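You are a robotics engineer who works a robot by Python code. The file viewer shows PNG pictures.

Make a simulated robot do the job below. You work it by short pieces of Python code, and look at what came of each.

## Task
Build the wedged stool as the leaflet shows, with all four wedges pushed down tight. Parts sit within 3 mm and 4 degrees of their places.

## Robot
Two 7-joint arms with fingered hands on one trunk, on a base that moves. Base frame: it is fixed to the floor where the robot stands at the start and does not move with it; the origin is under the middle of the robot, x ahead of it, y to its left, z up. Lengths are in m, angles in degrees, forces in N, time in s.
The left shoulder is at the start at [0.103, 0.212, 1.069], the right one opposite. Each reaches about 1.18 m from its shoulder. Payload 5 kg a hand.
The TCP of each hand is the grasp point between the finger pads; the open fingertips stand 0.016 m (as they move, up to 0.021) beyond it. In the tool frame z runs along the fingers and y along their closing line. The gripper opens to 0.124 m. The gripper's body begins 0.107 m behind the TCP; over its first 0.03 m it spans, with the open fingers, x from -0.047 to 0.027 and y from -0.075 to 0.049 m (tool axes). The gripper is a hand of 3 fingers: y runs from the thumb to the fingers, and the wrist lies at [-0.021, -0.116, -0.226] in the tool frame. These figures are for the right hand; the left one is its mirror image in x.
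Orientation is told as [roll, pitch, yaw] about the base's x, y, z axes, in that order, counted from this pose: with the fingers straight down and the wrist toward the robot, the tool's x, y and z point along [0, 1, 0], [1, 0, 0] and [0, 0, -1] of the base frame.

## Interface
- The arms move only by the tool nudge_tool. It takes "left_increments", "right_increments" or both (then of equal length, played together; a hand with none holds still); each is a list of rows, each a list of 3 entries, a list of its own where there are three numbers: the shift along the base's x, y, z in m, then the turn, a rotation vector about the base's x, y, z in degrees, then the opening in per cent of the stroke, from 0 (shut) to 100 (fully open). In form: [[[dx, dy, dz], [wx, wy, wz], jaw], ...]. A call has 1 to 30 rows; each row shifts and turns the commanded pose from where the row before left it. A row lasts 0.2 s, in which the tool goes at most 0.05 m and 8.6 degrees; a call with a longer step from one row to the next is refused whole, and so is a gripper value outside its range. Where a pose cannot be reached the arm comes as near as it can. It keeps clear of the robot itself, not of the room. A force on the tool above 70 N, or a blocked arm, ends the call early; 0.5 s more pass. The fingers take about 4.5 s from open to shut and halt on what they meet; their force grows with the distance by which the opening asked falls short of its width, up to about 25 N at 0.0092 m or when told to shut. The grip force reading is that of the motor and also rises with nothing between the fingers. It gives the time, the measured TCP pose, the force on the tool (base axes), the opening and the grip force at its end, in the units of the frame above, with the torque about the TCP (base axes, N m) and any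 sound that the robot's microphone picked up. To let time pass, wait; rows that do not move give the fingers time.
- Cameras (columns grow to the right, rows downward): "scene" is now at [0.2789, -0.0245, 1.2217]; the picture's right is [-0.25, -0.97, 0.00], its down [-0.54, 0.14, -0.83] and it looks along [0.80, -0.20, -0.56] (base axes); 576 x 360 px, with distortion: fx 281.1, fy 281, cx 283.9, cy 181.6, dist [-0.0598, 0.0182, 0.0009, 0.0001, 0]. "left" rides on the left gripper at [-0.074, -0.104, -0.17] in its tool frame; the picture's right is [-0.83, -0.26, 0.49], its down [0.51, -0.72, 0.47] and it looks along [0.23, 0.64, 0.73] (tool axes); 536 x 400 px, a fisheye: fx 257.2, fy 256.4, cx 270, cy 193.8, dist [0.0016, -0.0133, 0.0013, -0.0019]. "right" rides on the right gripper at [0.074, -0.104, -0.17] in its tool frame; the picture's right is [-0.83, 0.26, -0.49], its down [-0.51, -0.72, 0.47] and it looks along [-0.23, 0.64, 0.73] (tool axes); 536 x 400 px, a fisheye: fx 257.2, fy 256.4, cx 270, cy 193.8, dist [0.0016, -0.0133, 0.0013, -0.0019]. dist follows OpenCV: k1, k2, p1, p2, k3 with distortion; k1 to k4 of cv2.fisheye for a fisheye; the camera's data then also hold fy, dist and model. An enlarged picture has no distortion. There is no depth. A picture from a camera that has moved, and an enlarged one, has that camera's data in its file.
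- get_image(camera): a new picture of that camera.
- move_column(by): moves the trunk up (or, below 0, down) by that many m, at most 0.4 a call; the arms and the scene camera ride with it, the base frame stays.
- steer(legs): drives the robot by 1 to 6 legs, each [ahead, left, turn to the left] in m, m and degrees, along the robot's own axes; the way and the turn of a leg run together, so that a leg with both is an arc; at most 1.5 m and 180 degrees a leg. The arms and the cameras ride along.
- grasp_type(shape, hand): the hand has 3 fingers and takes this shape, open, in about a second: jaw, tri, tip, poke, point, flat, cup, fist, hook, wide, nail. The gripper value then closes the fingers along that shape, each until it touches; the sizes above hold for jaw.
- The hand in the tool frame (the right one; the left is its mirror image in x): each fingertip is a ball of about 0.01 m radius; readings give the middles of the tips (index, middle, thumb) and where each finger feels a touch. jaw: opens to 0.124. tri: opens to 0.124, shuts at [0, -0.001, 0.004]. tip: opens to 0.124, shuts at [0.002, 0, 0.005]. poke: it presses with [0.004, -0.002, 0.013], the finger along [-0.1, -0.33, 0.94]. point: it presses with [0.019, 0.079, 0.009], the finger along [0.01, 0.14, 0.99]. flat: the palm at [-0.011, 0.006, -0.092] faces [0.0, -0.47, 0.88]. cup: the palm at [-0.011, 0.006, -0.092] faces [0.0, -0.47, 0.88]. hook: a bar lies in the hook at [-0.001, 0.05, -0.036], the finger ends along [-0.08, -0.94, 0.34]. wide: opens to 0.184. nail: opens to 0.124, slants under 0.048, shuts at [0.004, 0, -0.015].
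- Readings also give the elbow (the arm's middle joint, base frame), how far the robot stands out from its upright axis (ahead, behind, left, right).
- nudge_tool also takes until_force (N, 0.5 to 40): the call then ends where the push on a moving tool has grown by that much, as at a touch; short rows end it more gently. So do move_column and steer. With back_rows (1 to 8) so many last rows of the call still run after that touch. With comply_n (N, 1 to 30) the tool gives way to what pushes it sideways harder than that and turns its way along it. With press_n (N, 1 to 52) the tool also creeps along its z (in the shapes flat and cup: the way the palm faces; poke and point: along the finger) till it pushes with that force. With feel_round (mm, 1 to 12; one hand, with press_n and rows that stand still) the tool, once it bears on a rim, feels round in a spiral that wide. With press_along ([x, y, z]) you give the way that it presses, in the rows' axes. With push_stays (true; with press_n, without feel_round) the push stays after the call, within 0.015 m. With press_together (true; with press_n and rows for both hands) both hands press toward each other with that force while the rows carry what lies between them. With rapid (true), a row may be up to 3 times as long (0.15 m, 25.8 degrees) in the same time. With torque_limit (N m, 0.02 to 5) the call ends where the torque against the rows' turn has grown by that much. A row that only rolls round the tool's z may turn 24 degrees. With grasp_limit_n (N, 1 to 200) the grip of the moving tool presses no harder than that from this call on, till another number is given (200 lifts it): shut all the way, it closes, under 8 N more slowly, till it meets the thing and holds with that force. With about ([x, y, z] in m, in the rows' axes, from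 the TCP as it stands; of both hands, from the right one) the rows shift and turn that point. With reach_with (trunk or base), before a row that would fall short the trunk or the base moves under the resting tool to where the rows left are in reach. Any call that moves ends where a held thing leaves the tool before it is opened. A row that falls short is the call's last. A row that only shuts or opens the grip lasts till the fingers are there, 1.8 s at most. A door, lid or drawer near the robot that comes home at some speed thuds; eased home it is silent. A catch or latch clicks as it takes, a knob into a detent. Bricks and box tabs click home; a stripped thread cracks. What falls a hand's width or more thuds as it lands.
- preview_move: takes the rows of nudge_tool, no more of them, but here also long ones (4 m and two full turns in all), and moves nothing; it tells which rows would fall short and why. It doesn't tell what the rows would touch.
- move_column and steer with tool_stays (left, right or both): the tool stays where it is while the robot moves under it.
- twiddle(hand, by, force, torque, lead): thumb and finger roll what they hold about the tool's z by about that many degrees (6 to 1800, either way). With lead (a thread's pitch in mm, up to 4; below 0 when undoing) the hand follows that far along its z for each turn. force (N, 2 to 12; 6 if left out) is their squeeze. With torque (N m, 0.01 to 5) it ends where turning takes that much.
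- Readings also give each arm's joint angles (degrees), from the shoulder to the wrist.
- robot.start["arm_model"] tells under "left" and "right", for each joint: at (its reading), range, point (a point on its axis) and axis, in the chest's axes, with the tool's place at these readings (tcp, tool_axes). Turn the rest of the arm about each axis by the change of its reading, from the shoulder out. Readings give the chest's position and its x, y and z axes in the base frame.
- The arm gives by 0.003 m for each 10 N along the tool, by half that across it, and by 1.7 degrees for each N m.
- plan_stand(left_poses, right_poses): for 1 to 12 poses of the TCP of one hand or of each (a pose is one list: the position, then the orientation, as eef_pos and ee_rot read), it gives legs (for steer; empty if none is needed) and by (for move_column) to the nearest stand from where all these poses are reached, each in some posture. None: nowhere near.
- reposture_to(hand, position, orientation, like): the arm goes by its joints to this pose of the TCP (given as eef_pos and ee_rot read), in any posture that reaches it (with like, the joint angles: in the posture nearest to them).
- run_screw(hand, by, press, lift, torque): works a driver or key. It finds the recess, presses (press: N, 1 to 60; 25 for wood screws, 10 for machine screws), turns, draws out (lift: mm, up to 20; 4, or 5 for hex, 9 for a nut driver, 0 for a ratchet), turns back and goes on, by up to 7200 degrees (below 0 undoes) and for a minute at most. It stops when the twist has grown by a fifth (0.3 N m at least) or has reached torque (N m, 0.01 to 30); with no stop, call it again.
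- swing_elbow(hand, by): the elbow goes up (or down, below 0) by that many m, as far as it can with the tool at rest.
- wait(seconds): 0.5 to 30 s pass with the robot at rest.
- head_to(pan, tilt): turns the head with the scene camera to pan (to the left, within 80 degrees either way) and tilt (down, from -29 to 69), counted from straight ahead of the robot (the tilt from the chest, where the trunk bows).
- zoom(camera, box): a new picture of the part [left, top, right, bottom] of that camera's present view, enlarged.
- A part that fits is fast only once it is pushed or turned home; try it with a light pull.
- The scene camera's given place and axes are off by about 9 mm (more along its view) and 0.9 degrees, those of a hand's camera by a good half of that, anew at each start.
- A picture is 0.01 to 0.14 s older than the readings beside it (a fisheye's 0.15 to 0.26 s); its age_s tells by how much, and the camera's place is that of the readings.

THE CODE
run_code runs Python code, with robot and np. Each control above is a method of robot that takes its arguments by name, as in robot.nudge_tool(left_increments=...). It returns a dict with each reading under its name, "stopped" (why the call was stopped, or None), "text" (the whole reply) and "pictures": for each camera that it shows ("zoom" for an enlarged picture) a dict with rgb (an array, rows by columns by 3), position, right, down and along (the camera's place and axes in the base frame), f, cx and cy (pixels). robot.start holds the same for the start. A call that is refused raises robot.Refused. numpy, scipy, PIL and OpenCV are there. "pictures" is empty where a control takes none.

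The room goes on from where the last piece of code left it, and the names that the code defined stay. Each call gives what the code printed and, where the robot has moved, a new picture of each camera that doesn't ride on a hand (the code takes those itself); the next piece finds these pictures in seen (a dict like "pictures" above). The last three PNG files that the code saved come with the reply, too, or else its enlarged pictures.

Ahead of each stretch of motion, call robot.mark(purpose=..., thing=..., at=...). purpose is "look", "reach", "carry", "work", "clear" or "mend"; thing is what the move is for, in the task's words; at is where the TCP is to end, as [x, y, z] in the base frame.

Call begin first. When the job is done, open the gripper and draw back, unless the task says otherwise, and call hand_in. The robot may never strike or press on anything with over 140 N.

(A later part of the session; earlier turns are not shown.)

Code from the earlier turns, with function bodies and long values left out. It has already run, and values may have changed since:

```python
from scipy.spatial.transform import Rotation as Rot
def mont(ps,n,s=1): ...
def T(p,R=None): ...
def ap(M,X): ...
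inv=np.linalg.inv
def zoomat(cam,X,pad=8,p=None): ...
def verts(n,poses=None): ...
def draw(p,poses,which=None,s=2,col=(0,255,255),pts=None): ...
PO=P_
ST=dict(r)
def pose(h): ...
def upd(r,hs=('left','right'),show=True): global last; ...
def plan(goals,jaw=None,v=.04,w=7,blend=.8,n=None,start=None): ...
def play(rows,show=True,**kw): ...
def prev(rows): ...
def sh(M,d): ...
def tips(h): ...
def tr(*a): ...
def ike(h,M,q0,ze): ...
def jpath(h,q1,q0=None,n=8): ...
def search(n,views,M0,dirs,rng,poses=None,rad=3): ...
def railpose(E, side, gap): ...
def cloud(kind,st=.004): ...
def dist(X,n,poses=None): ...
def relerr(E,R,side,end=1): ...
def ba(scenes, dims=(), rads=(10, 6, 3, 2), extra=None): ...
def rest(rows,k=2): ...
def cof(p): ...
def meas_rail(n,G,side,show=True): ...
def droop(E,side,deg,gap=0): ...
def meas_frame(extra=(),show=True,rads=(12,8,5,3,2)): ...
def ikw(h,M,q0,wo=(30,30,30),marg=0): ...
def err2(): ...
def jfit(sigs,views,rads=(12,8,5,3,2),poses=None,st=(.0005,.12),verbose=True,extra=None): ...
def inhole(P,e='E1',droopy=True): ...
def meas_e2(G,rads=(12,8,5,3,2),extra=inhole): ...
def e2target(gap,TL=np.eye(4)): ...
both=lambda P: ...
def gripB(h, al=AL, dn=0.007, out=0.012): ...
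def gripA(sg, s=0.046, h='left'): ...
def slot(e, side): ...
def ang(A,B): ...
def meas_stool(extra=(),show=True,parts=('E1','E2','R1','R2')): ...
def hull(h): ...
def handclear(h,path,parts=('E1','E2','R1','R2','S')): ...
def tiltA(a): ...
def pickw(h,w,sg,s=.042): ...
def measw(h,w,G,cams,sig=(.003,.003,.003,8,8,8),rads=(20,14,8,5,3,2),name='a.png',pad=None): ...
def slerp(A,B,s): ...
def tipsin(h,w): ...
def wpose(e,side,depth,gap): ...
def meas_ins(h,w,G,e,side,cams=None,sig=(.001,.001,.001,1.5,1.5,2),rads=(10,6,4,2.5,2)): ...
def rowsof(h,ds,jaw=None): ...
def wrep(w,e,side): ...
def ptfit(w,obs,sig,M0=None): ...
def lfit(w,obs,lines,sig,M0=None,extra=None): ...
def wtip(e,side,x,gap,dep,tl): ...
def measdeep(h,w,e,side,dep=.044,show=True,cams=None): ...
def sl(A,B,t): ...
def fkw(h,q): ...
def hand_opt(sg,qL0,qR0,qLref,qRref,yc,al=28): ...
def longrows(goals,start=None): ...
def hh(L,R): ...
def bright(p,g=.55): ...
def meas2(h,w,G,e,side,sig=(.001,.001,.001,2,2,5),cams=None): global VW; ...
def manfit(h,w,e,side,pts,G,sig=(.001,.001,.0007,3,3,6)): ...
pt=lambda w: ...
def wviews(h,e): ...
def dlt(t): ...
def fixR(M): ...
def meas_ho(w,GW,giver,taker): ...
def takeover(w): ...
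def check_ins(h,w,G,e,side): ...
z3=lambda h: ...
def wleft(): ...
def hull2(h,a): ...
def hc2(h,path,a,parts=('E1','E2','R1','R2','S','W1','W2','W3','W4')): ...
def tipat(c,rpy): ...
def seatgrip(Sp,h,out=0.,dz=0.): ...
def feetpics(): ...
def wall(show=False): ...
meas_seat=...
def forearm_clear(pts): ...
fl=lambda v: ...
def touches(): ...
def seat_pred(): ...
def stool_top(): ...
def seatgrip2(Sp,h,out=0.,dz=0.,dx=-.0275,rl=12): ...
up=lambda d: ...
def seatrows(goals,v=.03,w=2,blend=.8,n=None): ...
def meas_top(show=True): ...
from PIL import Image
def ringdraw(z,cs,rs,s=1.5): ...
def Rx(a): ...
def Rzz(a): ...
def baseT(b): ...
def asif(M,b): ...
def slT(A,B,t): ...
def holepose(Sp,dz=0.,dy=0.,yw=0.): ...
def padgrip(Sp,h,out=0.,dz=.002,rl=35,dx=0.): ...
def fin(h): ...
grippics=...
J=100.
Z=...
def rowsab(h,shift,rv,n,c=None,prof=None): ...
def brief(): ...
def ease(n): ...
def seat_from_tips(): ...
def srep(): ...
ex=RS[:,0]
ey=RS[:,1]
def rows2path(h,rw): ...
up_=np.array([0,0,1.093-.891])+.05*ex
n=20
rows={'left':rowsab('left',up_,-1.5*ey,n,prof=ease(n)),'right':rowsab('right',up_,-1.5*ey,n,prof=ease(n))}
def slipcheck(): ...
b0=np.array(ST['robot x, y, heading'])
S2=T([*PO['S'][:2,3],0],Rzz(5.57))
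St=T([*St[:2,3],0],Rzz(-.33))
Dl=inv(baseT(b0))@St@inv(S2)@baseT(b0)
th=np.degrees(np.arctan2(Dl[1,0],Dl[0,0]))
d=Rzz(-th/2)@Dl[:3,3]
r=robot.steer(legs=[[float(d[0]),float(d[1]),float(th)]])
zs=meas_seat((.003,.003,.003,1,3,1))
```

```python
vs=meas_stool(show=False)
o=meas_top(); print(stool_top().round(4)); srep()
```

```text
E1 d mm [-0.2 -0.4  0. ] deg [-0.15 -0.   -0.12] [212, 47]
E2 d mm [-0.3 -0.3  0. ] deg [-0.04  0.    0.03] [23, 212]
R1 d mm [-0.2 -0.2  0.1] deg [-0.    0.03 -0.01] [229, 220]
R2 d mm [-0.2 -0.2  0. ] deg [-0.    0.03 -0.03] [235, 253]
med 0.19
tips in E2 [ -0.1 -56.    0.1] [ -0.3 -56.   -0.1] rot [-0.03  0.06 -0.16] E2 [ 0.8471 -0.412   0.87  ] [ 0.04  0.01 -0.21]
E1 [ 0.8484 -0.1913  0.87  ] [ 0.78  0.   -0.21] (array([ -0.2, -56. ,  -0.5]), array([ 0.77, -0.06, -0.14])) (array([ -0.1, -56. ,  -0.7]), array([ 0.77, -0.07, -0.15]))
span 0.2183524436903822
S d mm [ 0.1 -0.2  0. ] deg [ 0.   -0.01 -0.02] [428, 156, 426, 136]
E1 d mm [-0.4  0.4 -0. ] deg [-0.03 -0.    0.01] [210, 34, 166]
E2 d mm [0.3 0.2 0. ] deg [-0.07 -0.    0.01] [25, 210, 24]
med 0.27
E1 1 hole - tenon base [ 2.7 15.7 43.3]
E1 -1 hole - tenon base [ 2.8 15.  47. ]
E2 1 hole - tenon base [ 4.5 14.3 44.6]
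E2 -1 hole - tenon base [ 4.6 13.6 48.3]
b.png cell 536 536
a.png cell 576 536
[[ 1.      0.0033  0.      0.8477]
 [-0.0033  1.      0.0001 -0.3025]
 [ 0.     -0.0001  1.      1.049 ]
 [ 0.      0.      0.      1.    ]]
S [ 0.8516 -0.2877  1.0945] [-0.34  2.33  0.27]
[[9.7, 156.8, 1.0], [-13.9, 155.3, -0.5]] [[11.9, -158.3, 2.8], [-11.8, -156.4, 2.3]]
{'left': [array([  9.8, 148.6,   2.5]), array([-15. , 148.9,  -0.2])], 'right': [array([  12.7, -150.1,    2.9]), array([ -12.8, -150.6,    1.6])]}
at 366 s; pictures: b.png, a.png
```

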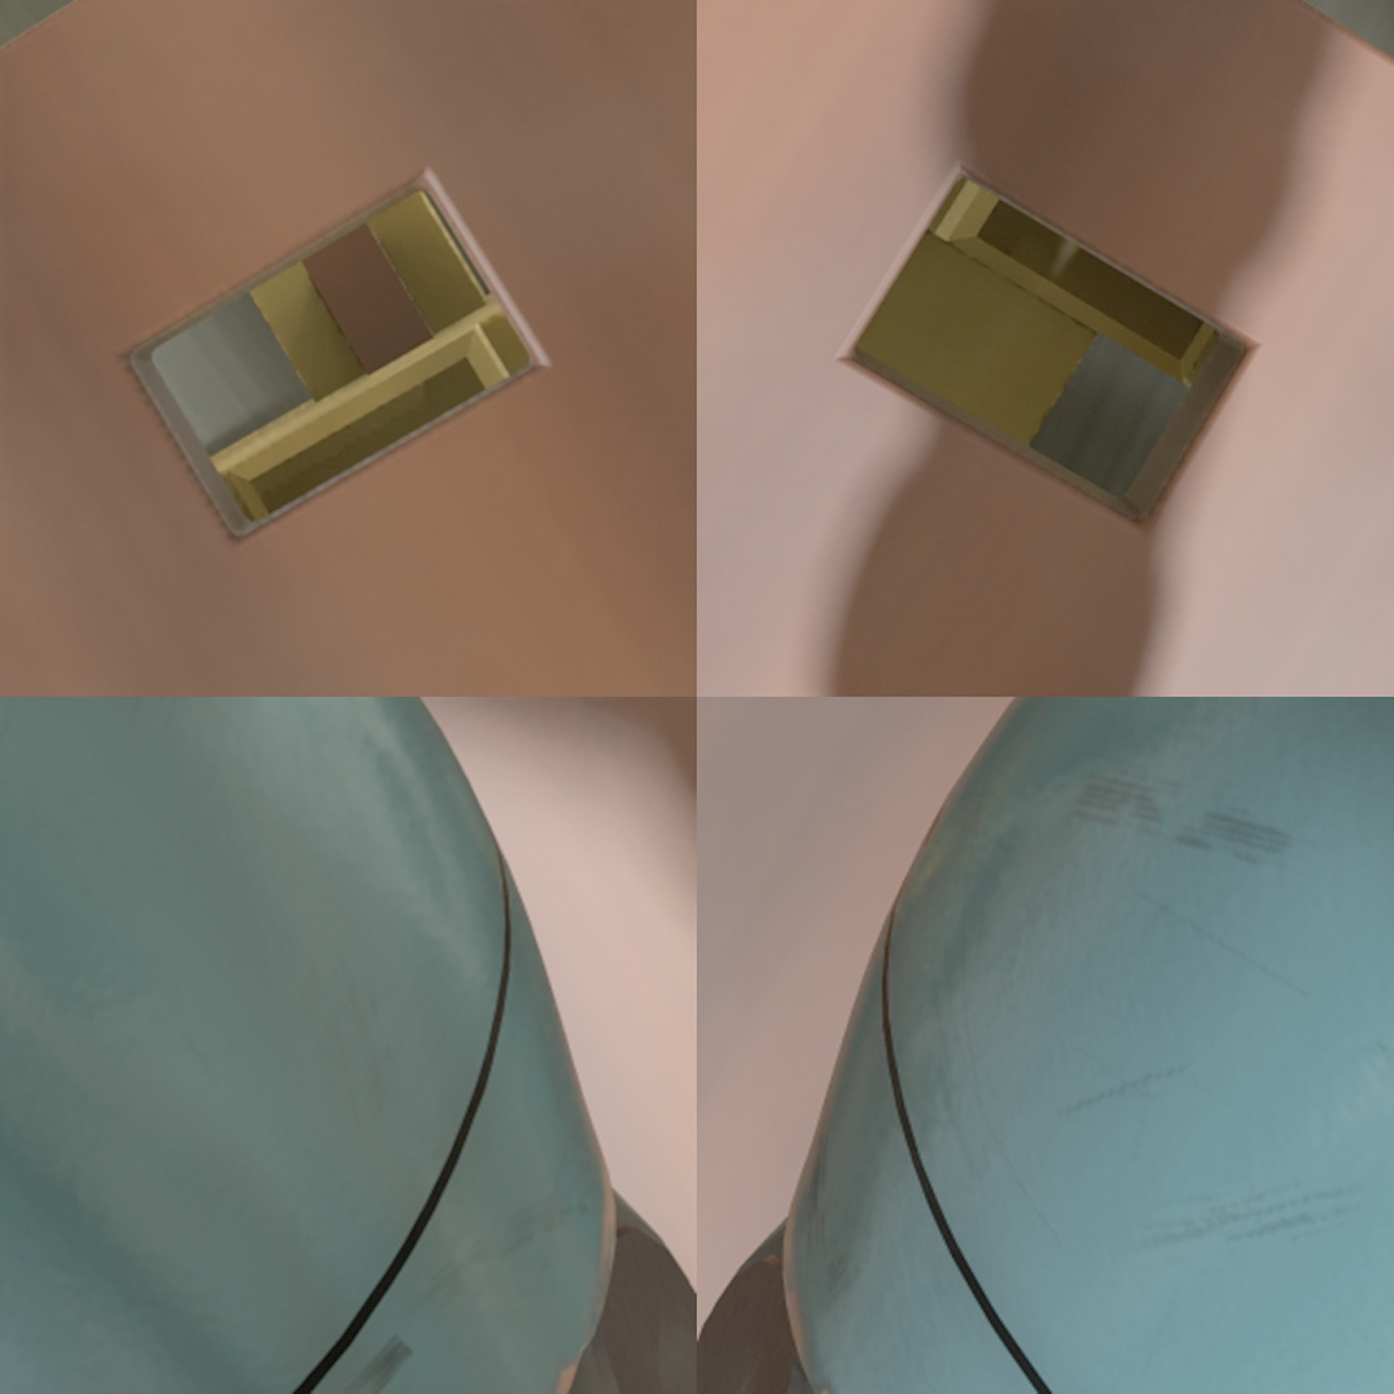

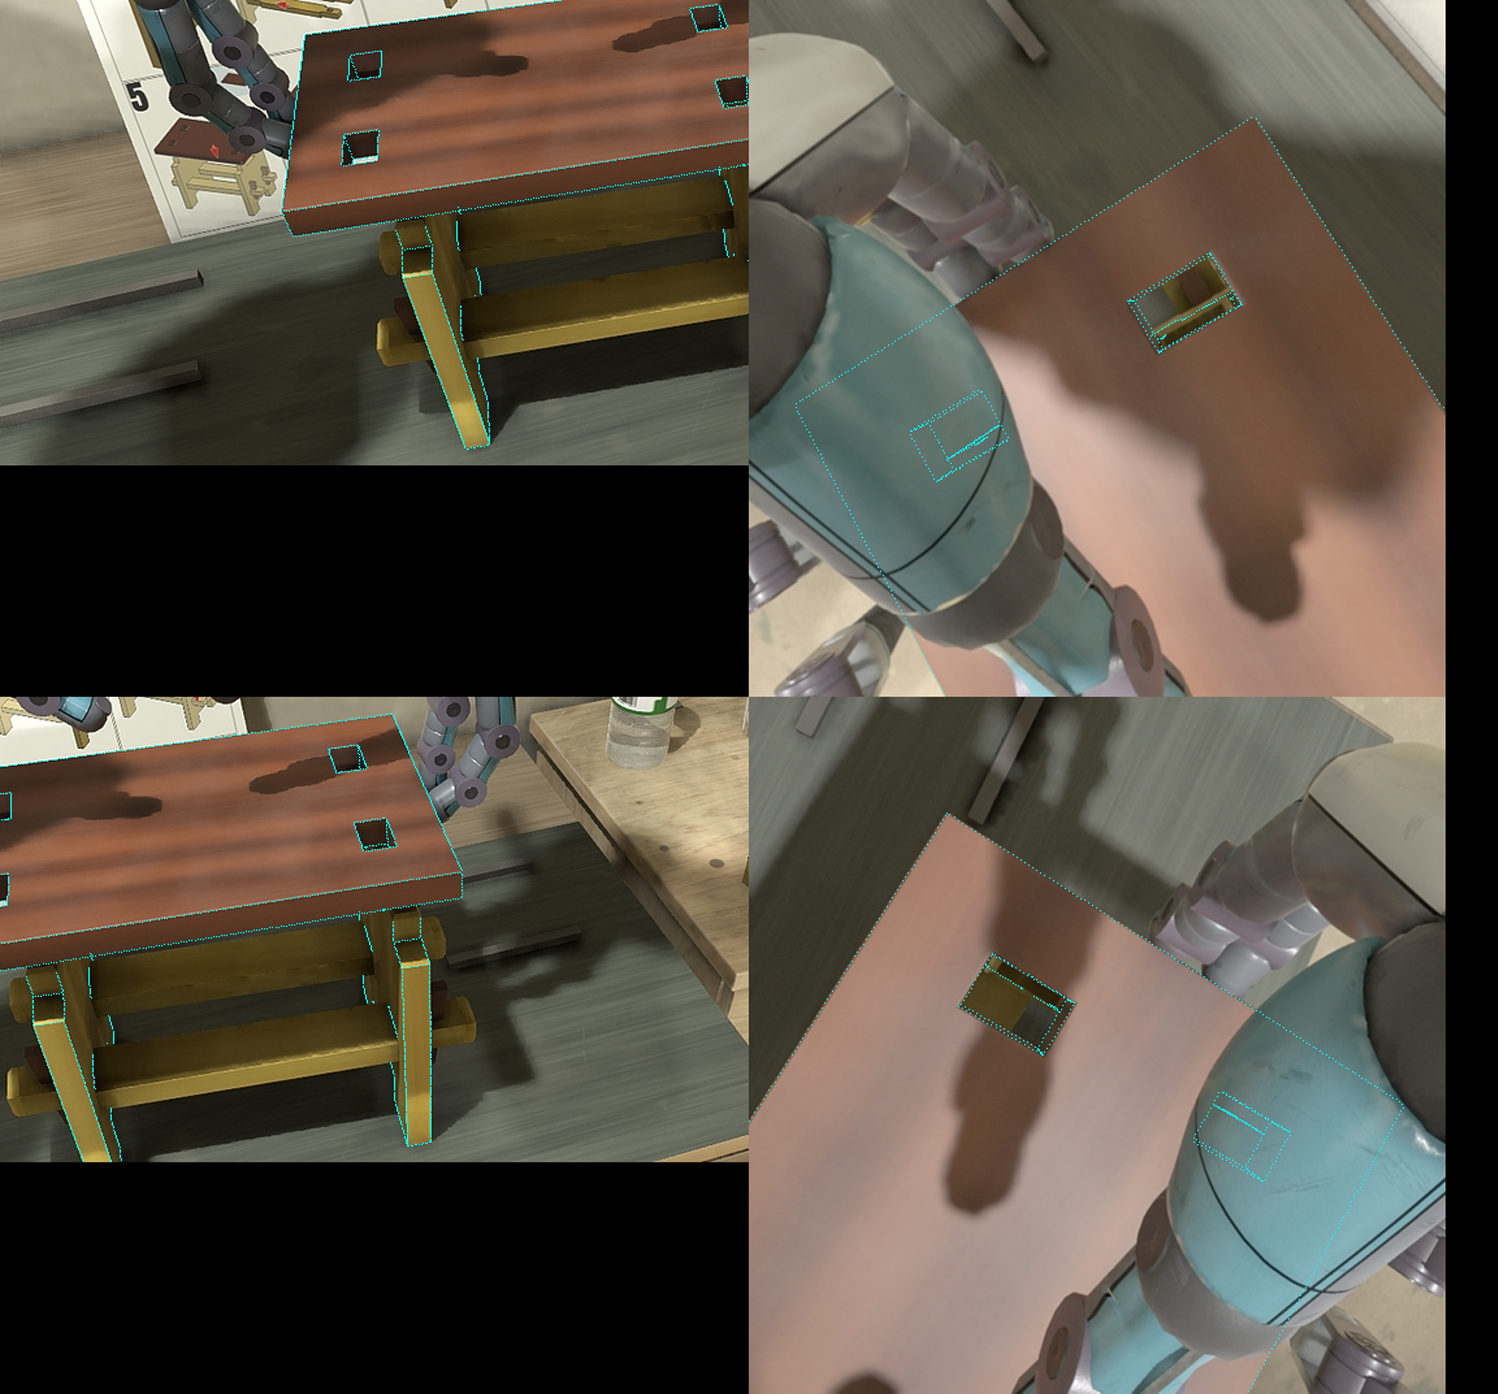

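```python
def seatmove(Tg,n,extra=2,**kw):
    Dm=Tg@inv(PO['S']); rv=Rot.from_matrix(Dm[:3,:3]).as_rotvec(degrees=True); rows={}
    for h in ('left','right'):
        c=tips(h)[:2].mean(0); rows[h]=rowsab(h,ap(Dm,c)-c,rv,n,prof=ease(n))+[Z]*extra
    c0=seat_from_tips(); S0=PO['S'].copy()
    r=play(rows,**kw)
    PO['S']=T((seat_from_tips()@inv(c0)@S0)[:3,3],Tg[:3,:3]); return r
r=seatmove(stool_top()@T([0,0,.022],np.eye(3)),7,3)
zs=meas_seat((.002,.002,.002,.7,2,.7)); o=meas_top(); srep(); print(stool_top()[:3,3].round(4))
```

```text
time_s: 368.4 | left_eef_pos: [0.8478, -0.2047, 1.1169] | left_ee_rot: [-4.5, 34.0, 87.1] | left_contact_force: [0.7, 33.0, -3.4] | left_mean force: [0.04, 32.28, -3.36] | left_moment: [1.25, 0.03, -0.34] | left_finger_gap: 0.1191 | left_gripper_force: 0.0 | left_fingertips: [[-0.0093, 0.0737, 0.0029], [0.0157, 0.0728, 0.0044], [0.0002, -0.0724, 0.003]] | left_touch: [[-0.0091, 0.0672, 0.0066], [0.016, 0.0677, 0.0082], -] | left_joint angles: [97.0, 33.7, -72.7, 92.5, 77.7, -102.6, 144.8] | left_elbow: [0.5389, 0.1655, 1.2783] | right_eef_pos: [0.8497, -0.4044, 1.1198] | right_ee_rot: [0.7, 35.4, -89.5] | right_contact_force: [0.4, -32.5, -3.3] | right_mean force: [-0.03, -32.66, -2.96] | right_moment: [-1.37, -0.01, 0.4] | right_finger_gap: 0.1187 | right_gripper_force: 0.1 | right_fingertips: [[0.0086, 0.0741, 0.0027], [-0.0163, 0.0723, 0.0036], [-0.0006, -0.072, 0.0027]] | right_touch: [[0.0081, 0.067, 0.0064], [-0.0156, 0.0672, 0.0085], -] | right_joint angles: [112.3, 39.1, -94.3, 91.5, -86.9, 90.3, -37.2] | right_elbow: [0.5298, -0.769, 1.3714] | left joints allow a turn about the tool's z of: [120.0, -40.0] | right joints allow a turn about the tool's z of: [260.0, -110.0]
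S d mm [-0.5 -1.1 -1.7] deg [-0.15  1.07 -0.09] [599, 414, 364]
med 0.19
S d mm [-0.2  0.7  0.3] deg [ 0.01 -0.01 -0.04] [384, 154, 393, 138]
E1 d mm [ 0.2 -0.7 -0. ] deg [ 0.07  0.   -0.06] [183, 19, 102]
E2 d mm [-0.2 -0.7 -0. ] deg [ 0.03 -0.   -0.03] [17, 192, 4]
med 0.24
E1 1 hole - tenon base [-0.4 -0.  21.1]
E1 -1 hole - tenon base [-0.3  0.1 22.8]
E2 1 hole - tenon base [-0.5 -1.5 21.7]
E2 -1 hole - tenon base [-0.4 -1.3 23.3]
b.png cell 536 536
a.png cell 576 536
S [ 0.8474 -0.3039  1.0709] [-0.16  1.05 -0.31]
[[12.0, 158.6, 3.6], [-12.9, 157.1, 0.8]] [[12.2, -159.2, 3.6], [-12.7, -157.4, 3.2]]
{'left': [array([ 11.7, 151.2,   4.2]), array([-13.2, 150.7,   0.5])], 'right': [array([  11.6, -151.3,    4.7]), array([ -12. , -150.4,    2.2])]}
[ 0.8477 -0.3033  1.049 ]
at 368 s; pictures: scene, b.png, a.png
```

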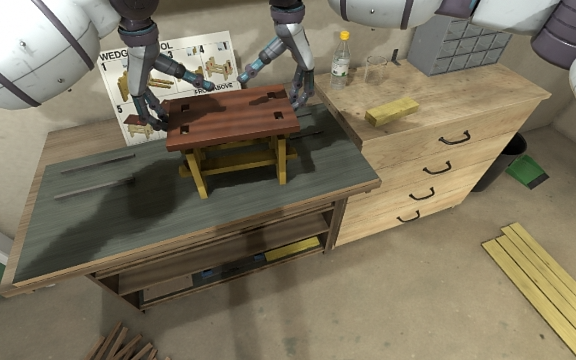

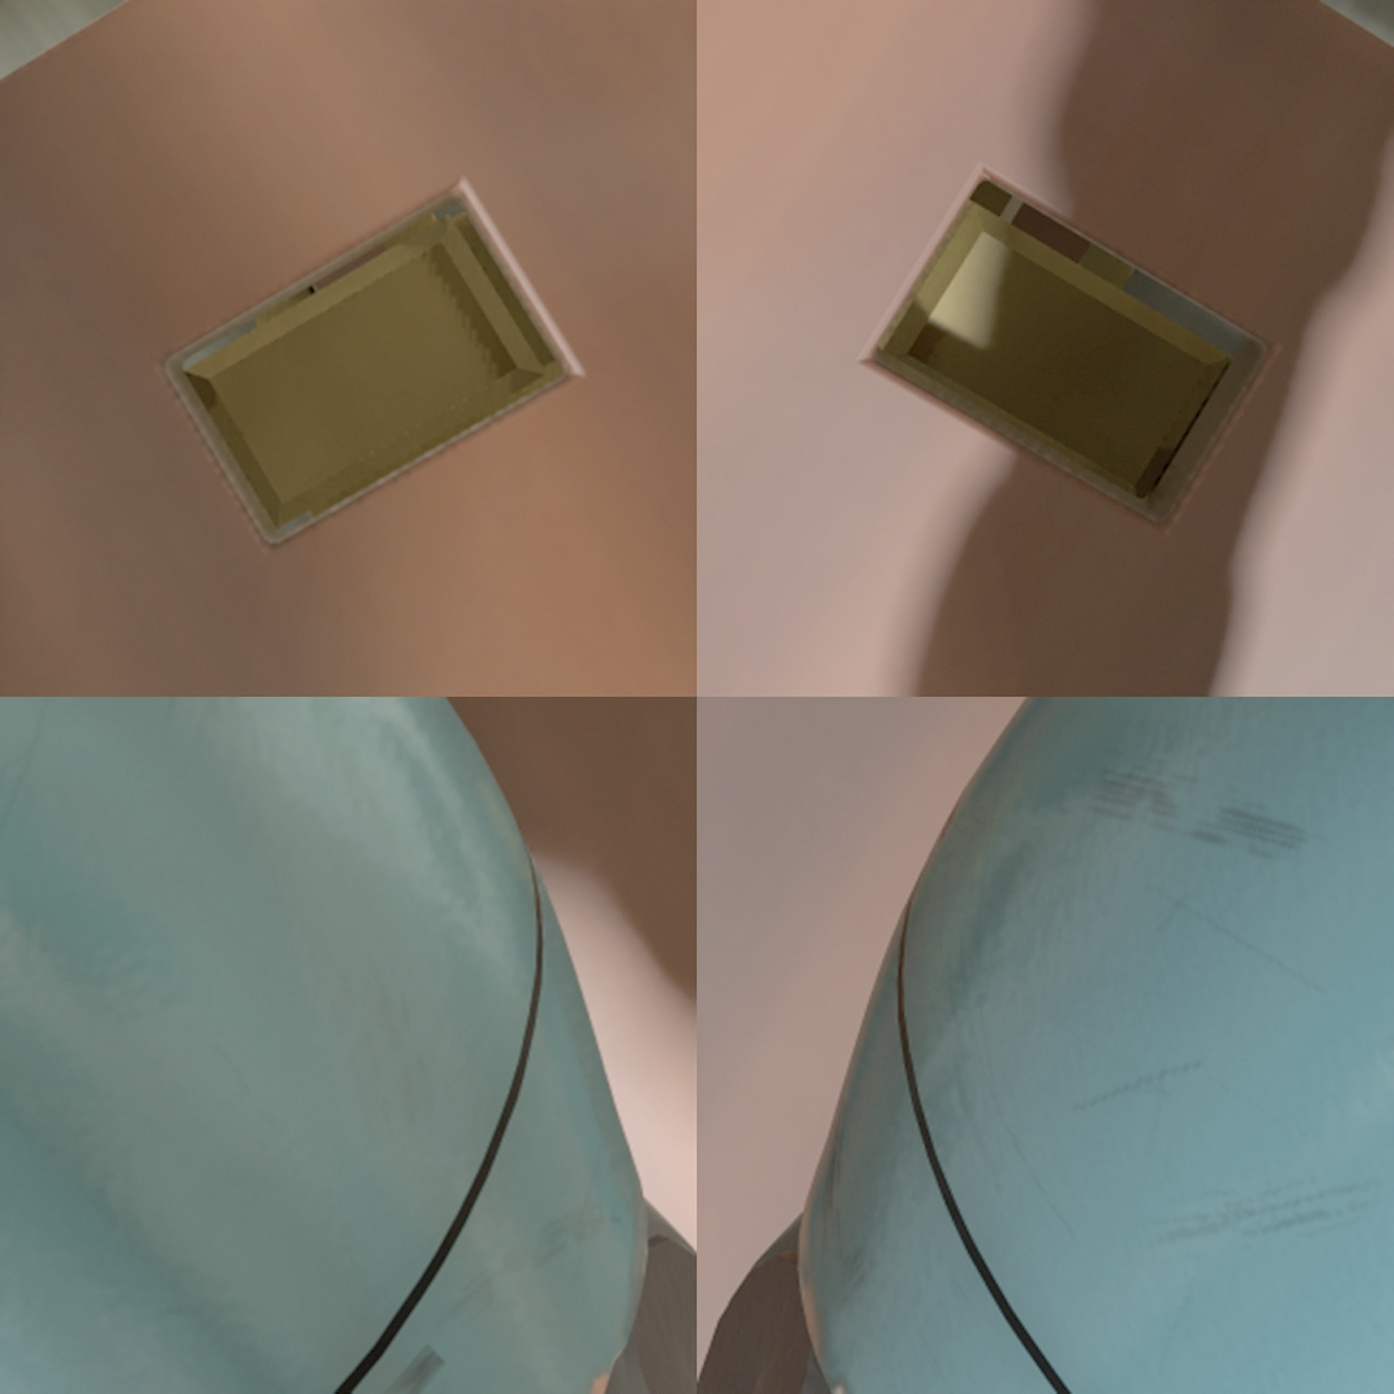

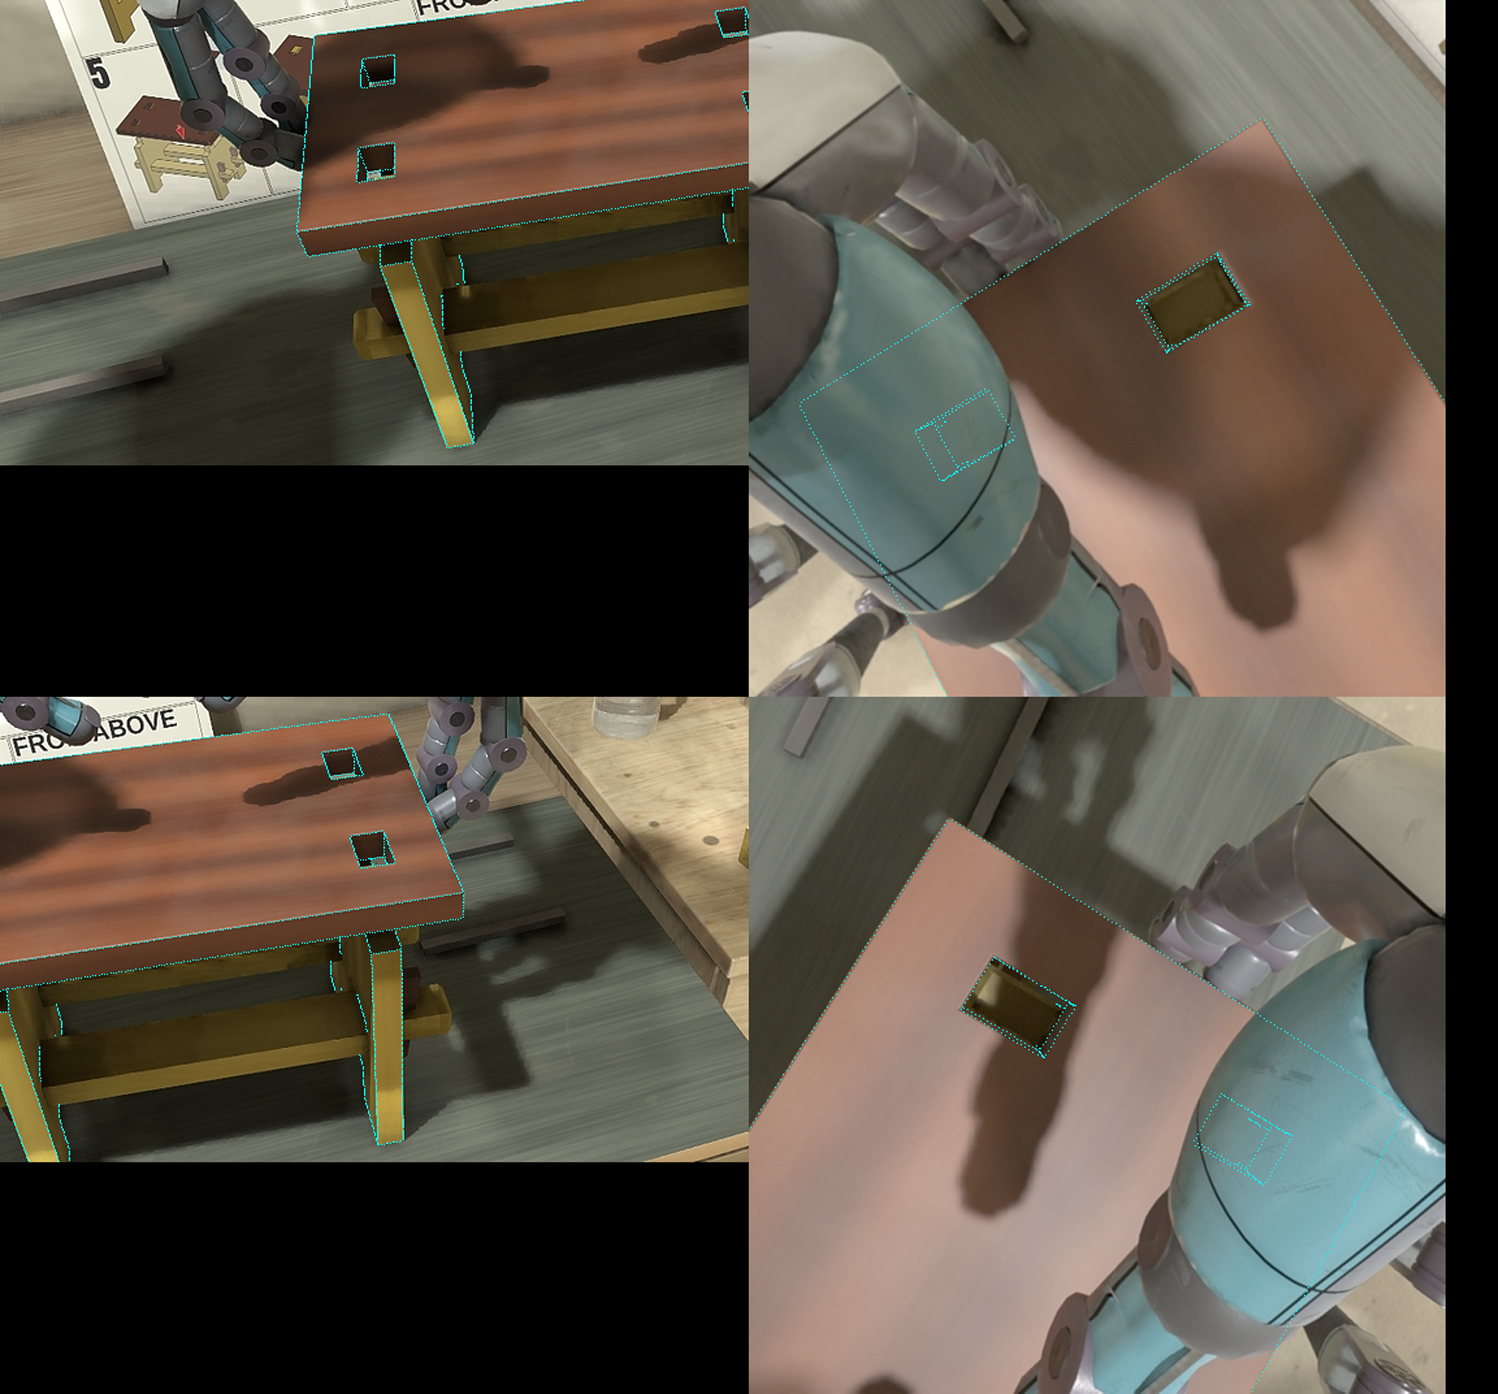

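```python
robot.mark(purpose='carry',thing='seat',at=fl(pose('right')[:3,3]-[0,0,.022]))
rows={h:rowsab(h,[.0003,.0008,-.003],[0,-.8,0],2)+[[[0,0,-.003],[0,0,0],J]]*9+[Z]*2 for h in ('left','right')}
c0=seat_from_tips(); S0=PO['S'].copy()
r=play(rows,until_force=10)
PO['S']=T((seat_from_tips()@inv(c0)@S0)[:3,3],stool_top()[:3,:3])
zs=meas_seat((.002,.002,.003,1.5,2,.7)); o=meas_top(); srep(); print(stool_top()[:3,3].round(4))
```

```text
time_s: 371.4 | left_eef_pos: [0.8474, -0.1963, 1.0915] | left_ee_rot: [-5.1, 31.9, 86.7] | left_contact_force: [0.1, 19.2, -2.3] | left_moment: [0.65, 0.01, -0.26] | left_finger_gap: 0.1162 | left_gripper_force: 0.0 | left_fingertips: [[-0.0091, 0.0709, 0.0041], [0.016, 0.0619, 0.0055], [0.0002, -0.0724, 0.003]] | left_touch: [-, [0.0161, 0.0567, 0.0101], -] | left_joint angles: [95.7, 34.1, -73.8, 93.2, 75.0, -102.2, 144.6] | left_elbow: [0.5366, 0.1683, 1.2661] | right_eef_pos: [0.8512, -0.4121, 1.093] | right_ee_rot: [1.8, 33.3, -88.8] | right_contact_force: [0.2, -18.7, -3.2] | right_moment: [-0.66, -0.02, 0.23] | right_finger_gap: 0.1146 | right_gripper_force: 0.1 | right_fingertips: [[0.0079, 0.072, 0.0037], [-0.0148, 0.0606, 0.0066], [-0.0006, -0.072, 0.0027]] | right_touch: [-, [-0.015, 0.0559, 0.0094], -] | right_joint angles: [111.1, 39.4, -95.4, 92.1, -89.8, 89.4, -36.9] | right_elbow: [0.5309, -0.7705, 1.3624] | left joints allow a turn about the tool's z of: [110.0, -30.0] | right joints allow a turn about the tool's z of: [250.0, -110.0] | stopped in row 12 (right hand): the force on the tool changed by as much as was asked; the commanded pose now lies on the row's line, as far along as the tool got
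STOPPED stopped in row 12 (right hand): the force on the tool changed by as much as was asked; the commanded pose now lies on the row's line, as far along as the tool got
S d mm [-0.1 -0.5  0.8] deg [0.15 0.92 0.44] [554, 367, 337]
med 0.23
S d mm [ 0.8  0.3 -1.1] deg [ 0.01 -0.9  -0.07] [347, 141, 367, 130]
E1 d mm [ 0.1 -0.8  0. ] deg [-0.12 -0.    0.18] [157, 4, 72]
E2 d mm [-0.6  0.1  0. ] deg [ 0.11 -0.01  0.02] [9, 163, 17]
med 0.23
E1 1 hole - tenon base [0.7 1.1 0.6]
E1 -1 hole - tenon base [0.7 0.8 0.6]
E2 1 hole - tenon base [ 2.9 -0.5  0. ]
E2 -1 hole - tenon base [ 2.9 -0.9  0. ]
b.png cell 536 536
a.png cell 576 536
S [ 0.8492 -0.3035  1.049 ] [0.14 0.02 0.08]
[[11.2, 165.0, 1.8], [-14.2, 157.0, 3.5]] [[10.9, -166.7, 2.0], [-11.9, -155.6, 5.2]]
{'left': [array([-14.3, 150.1,   2.4])], 'right': [array([ -12.1, -150.1,    5.4])]}
[ 0.8474 -0.3037  1.049 ]
at 373 s; pictures: scene, b.png, a.png
```

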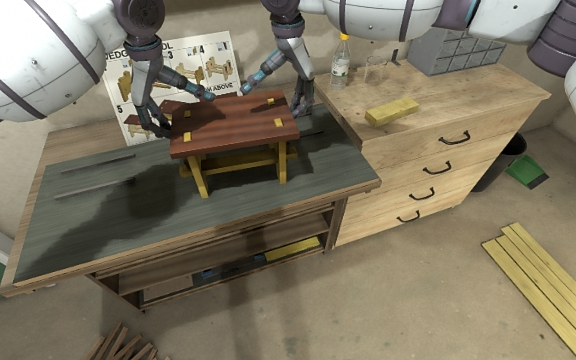

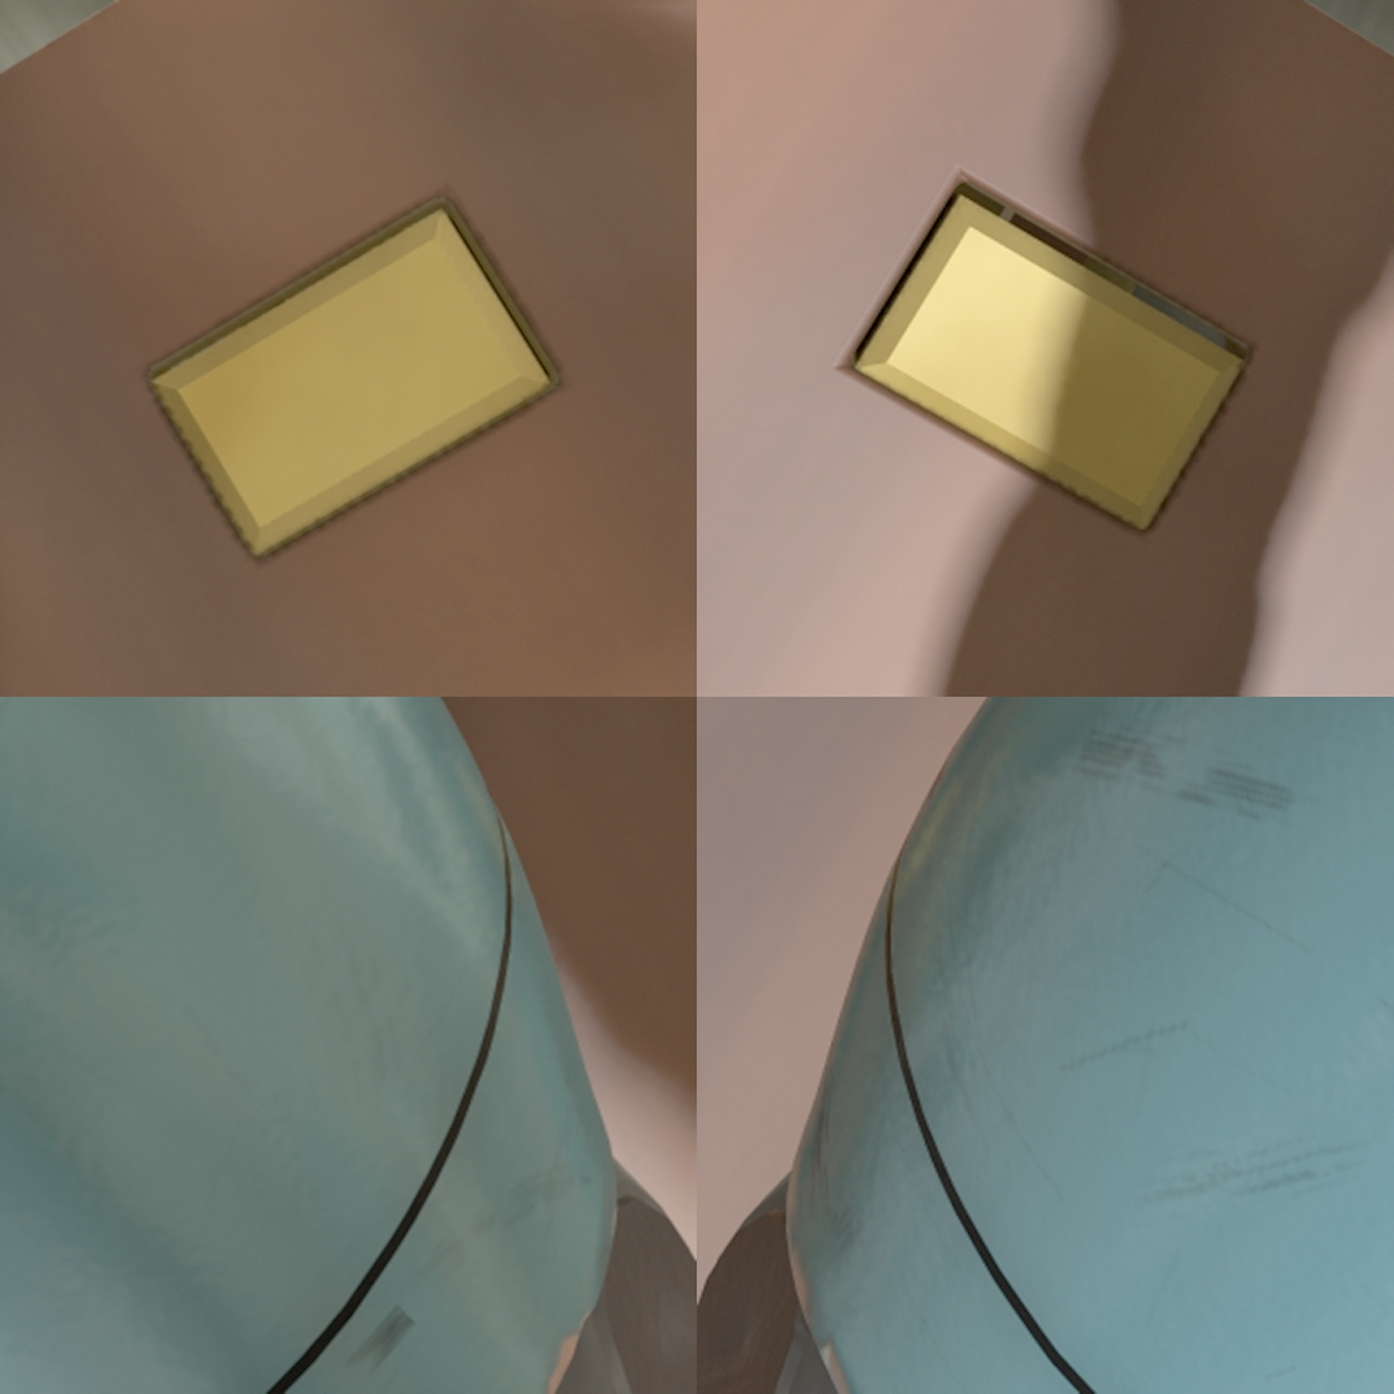

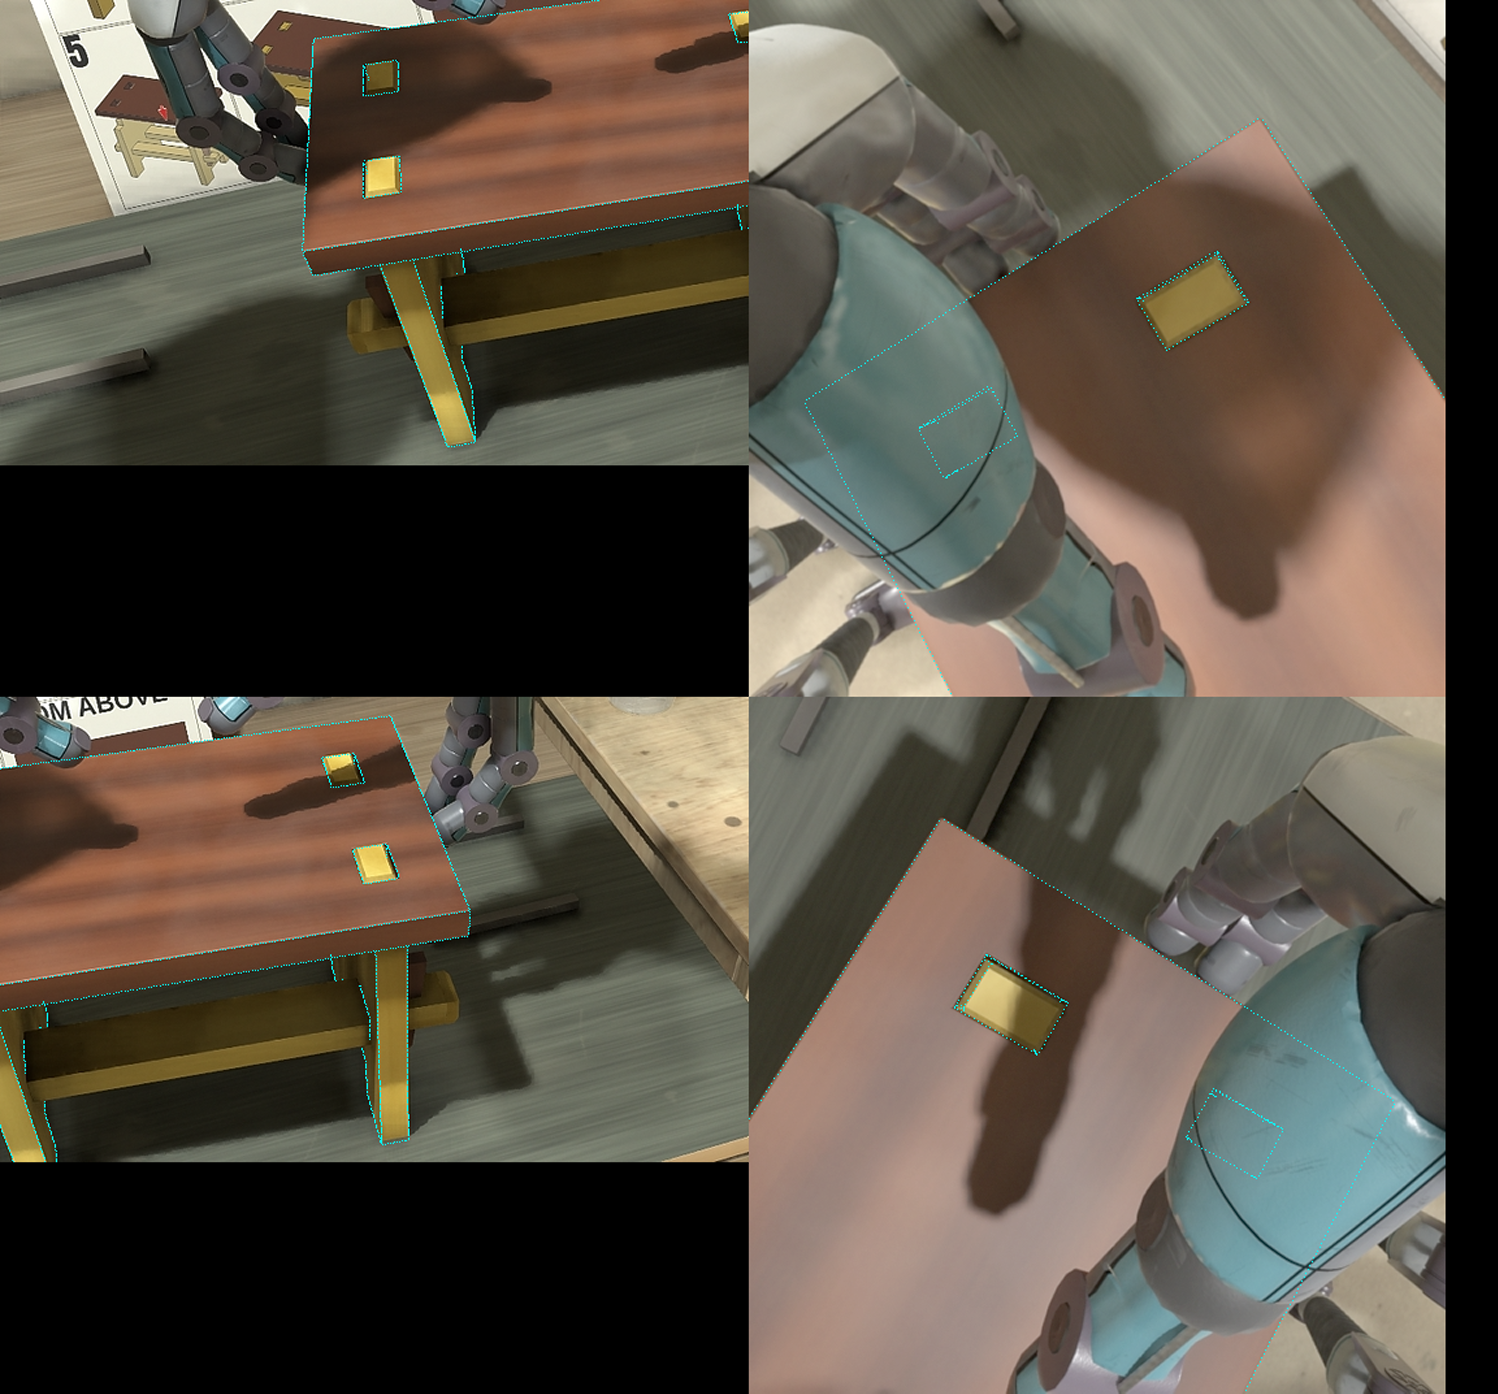

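```python
zs=[bright(zoomat('scene',ap(PO['S'],[[-.095,s*.11,-.009],[-.03,s*.11,.009],[-.085,s*.11,-.03]]),6),.6) for s in (1,-1)]
zs+=[bright(zoomat('scene',ap(PO['S'],[[-.07,s*.16,-.11],[-.045,s*.11,-.06],[-.045,s*.12,-.15]]),6),.5) for s in (1,-1)]
mont(zs,'a.png',1.5)
```

```text
a.png cell 576 358
at 373 s; pictures: a.png
```

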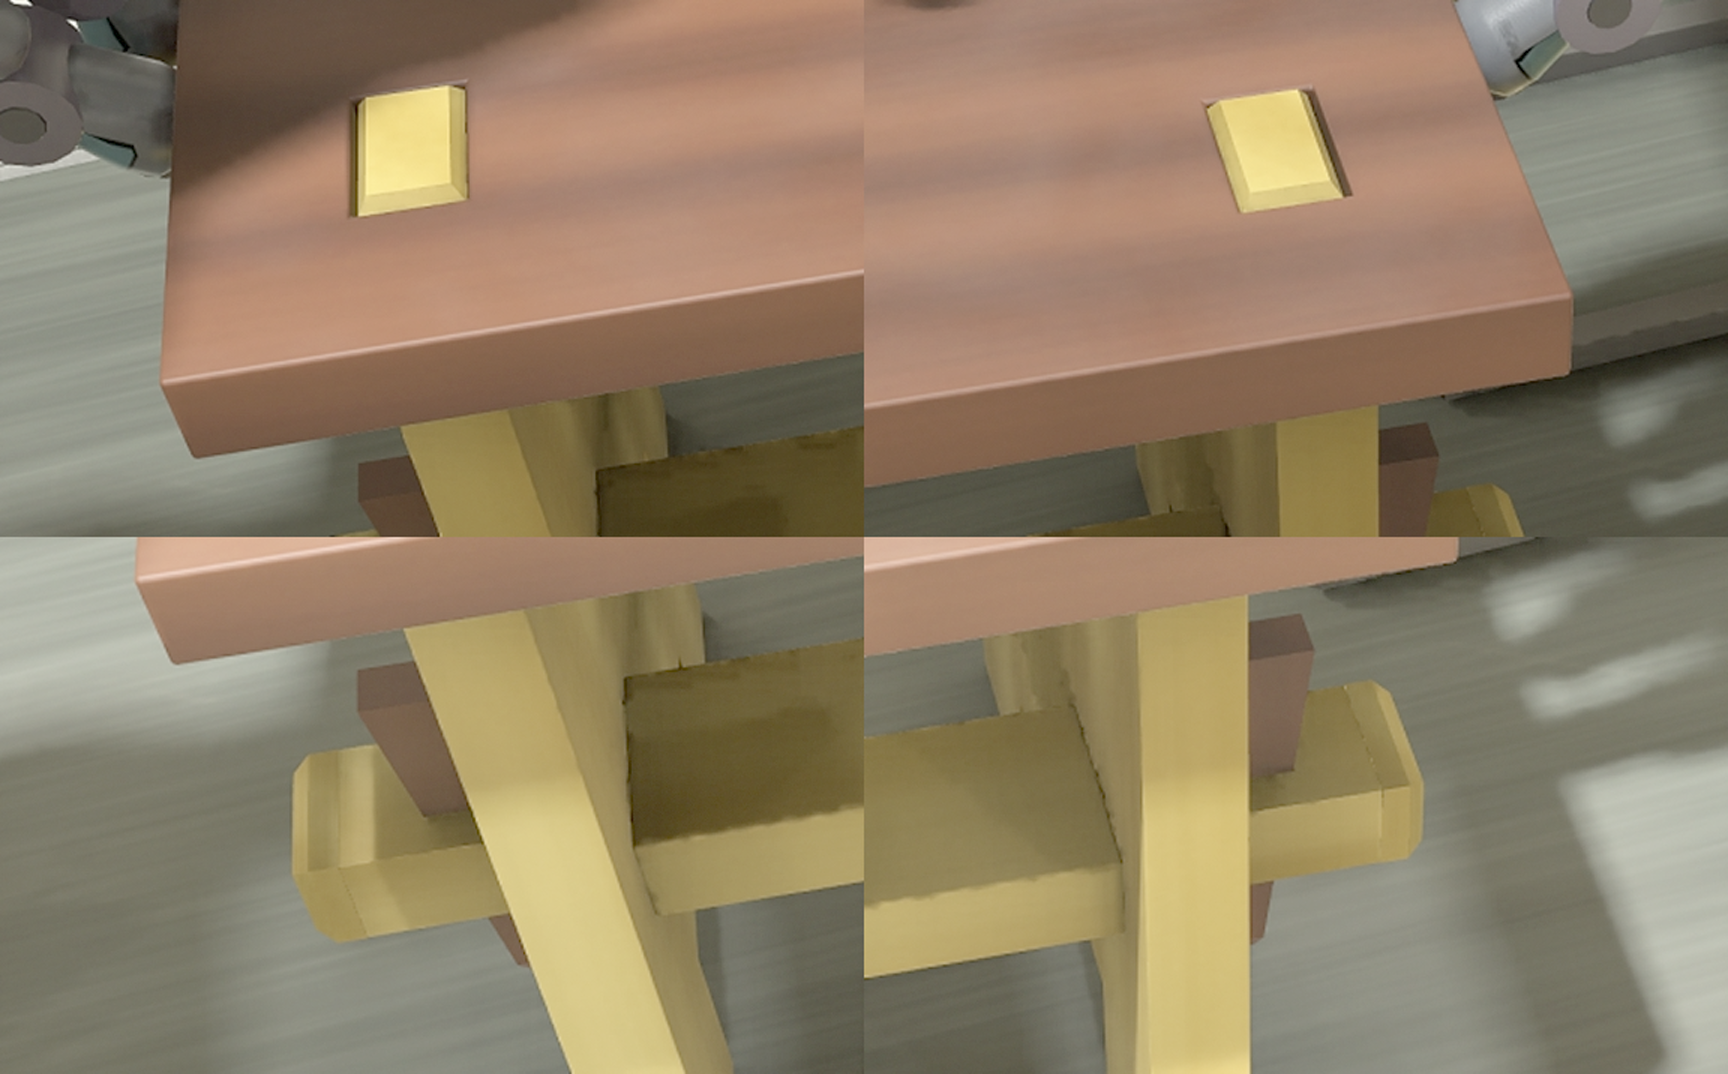

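```python
goals={}
for h,s in (('left',1),('right',-1)):
    A=pose(h); goals[h]=[T(A[:3,3]+[0,s*.05,0],A[:3,:3]),T(A[:3,3]+[-.08,s*.20,.01],Rx(-s*10)@A[:3,:3])]
rows,path=plan(goals,v=.03); t=prev(rows)
if 'every row' in t:
    robot.mark(purpose='clear',thing='seat',at=fl(goals['right'][-1][:3,3]))
    r=play(rest(rows,1))
    vs=meas_stool(extra=[bright(zoomat(h,verts(e),6),.7) for h,e in (('left','E1'),('right','E2'))],show=False)
    zs=meas_seat((.002,.002,.002,.7,.7,.7)); print(PO['S'][:3,3].round(4),stool_top()[:3,3].round(4))
    wall(True)
```

```text
preview: every row is in reach
left fingertips at the last pose, as now bent (base frame): [[0.78, 0.044, 1.051], [0.756, 0.042, 1.049], [0.763, -0.058, 1.15]]
right fingertips at the last pose, as now bent (base frame): [[0.779, -0.651, 1.051], [0.756, -0.649, 1.051], [0.769, -0.552, 1.154]]
time_s: 375.9 | left_eef_pos: [0.769, -0.0035, 1.1003] | left_ee_rot: [-6.1, 43.4, 85.9] | left_contact_force: [1.1, 0.3, -0.1] | left_moment: [0.04, -0.01, -0.01] | left_finger_gap: 0.1233 | left_gripper_force: 0.0 | left_fingertips: [[-0.0091, 0.0709, 0.0041], [0.0149, 0.0715, 0.005], [0.0002, -0.0724, 0.003]] | left_joint angles: [88.3, 60.8, -65.9, 105.3, 85.7, -92.4, 131.4] | left_elbow: [0.3755, 0.3243, 1.2651] | right_eef_pos: [0.7702, -0.6056, 1.1035] | right_ee_rot: [2.0, 45.1, -88.8] | right_contact_force: [-0.7, 0.7, 0.4] | right_moment: [0.0, -0.01, -0.01] | right_finger_gap: 0.1214 | right_gripper_force: 0.1 | right_fingertips: [[0.0076, 0.0711, 0.0046], [-0.0146, 0.0726, 0.0055], [-0.0006, -0.072, 0.0027]] | right_joint angles: [108.2, 65.9, -91.3, 102.1, -83.5, 84.2, -53.2] | right_elbow: [0.3672, -0.9208, 1.3417] | left joints allow a turn about the tool's z of: [100.0, -60.0] | right joints allow a turn about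 the tool's z of: [260.0, -100.0]
E1 d mm [-0.1 -0.3 -0. ] deg [-0.25  0.01  0.14] [158, 41, 157]
E2 d mm [ 1.6  0.1 -0.1] deg [-0.1   0.02  0.38] [10, 160, 169]
R1 d mm [ 0.4 -0.4 -0.1] deg [-0.02 -0.06  0.34] [63, 63]
R2 d mm [ 0.5 -1.   0.1] deg [-0.02  0.07  0.33] [234, 245, 61, 67]
med 0.27
tips in E2 [ -0.1 -56.3  -0. ] [ -0.2 -56.3   0. ] rot [-0.02  0.12 -0.2 ] E2 [ 0.8481 -0.4124  0.87  ] [0.02 0.01 0.17]
E1 [ 0.8482 -0.1927  0.8699] [0.45 0.01 0.05] (array([ -0. , -56.3,  -0.4]), array([ 0.46,  0.  , -0.07])) (array([ -0. , -56.2,  -0.4]), array([ 0.46, -0.13, -0.09]))
span 0.21837934410928828
S d mm [-0.6  0.3 -1.3] deg [-0.12  0.07  0.02] [556, 518, 517]
med 0.15
[ 0.8487 -0.3032  1.0477] [ 0.8482 -0.3033  1.049 ]
W4 tip [  0.6   0.7 -43.9] head [ 0.5  0.7 26.2] rot [ 0.  -0.1 -1.9]
W1 tip [  0.3   0.5 -44.3] head [-0.1  0.5 25.8] rot [ 0.  -0.3  1.1]
left.png cell 576 536
W3 tip [ -0.5   0.4 -43.8] head [-0.6  0.4 26.3] rot [-0.  -0.1  1.2]
W2 tip [  0.2   0.5 -43.8] head [-0.4  0.4 26.3] rot [ 0.1 -0.6  0.2]
right.png cell 576 536
at 376 s; pictures: scene, left.png, right.png
```

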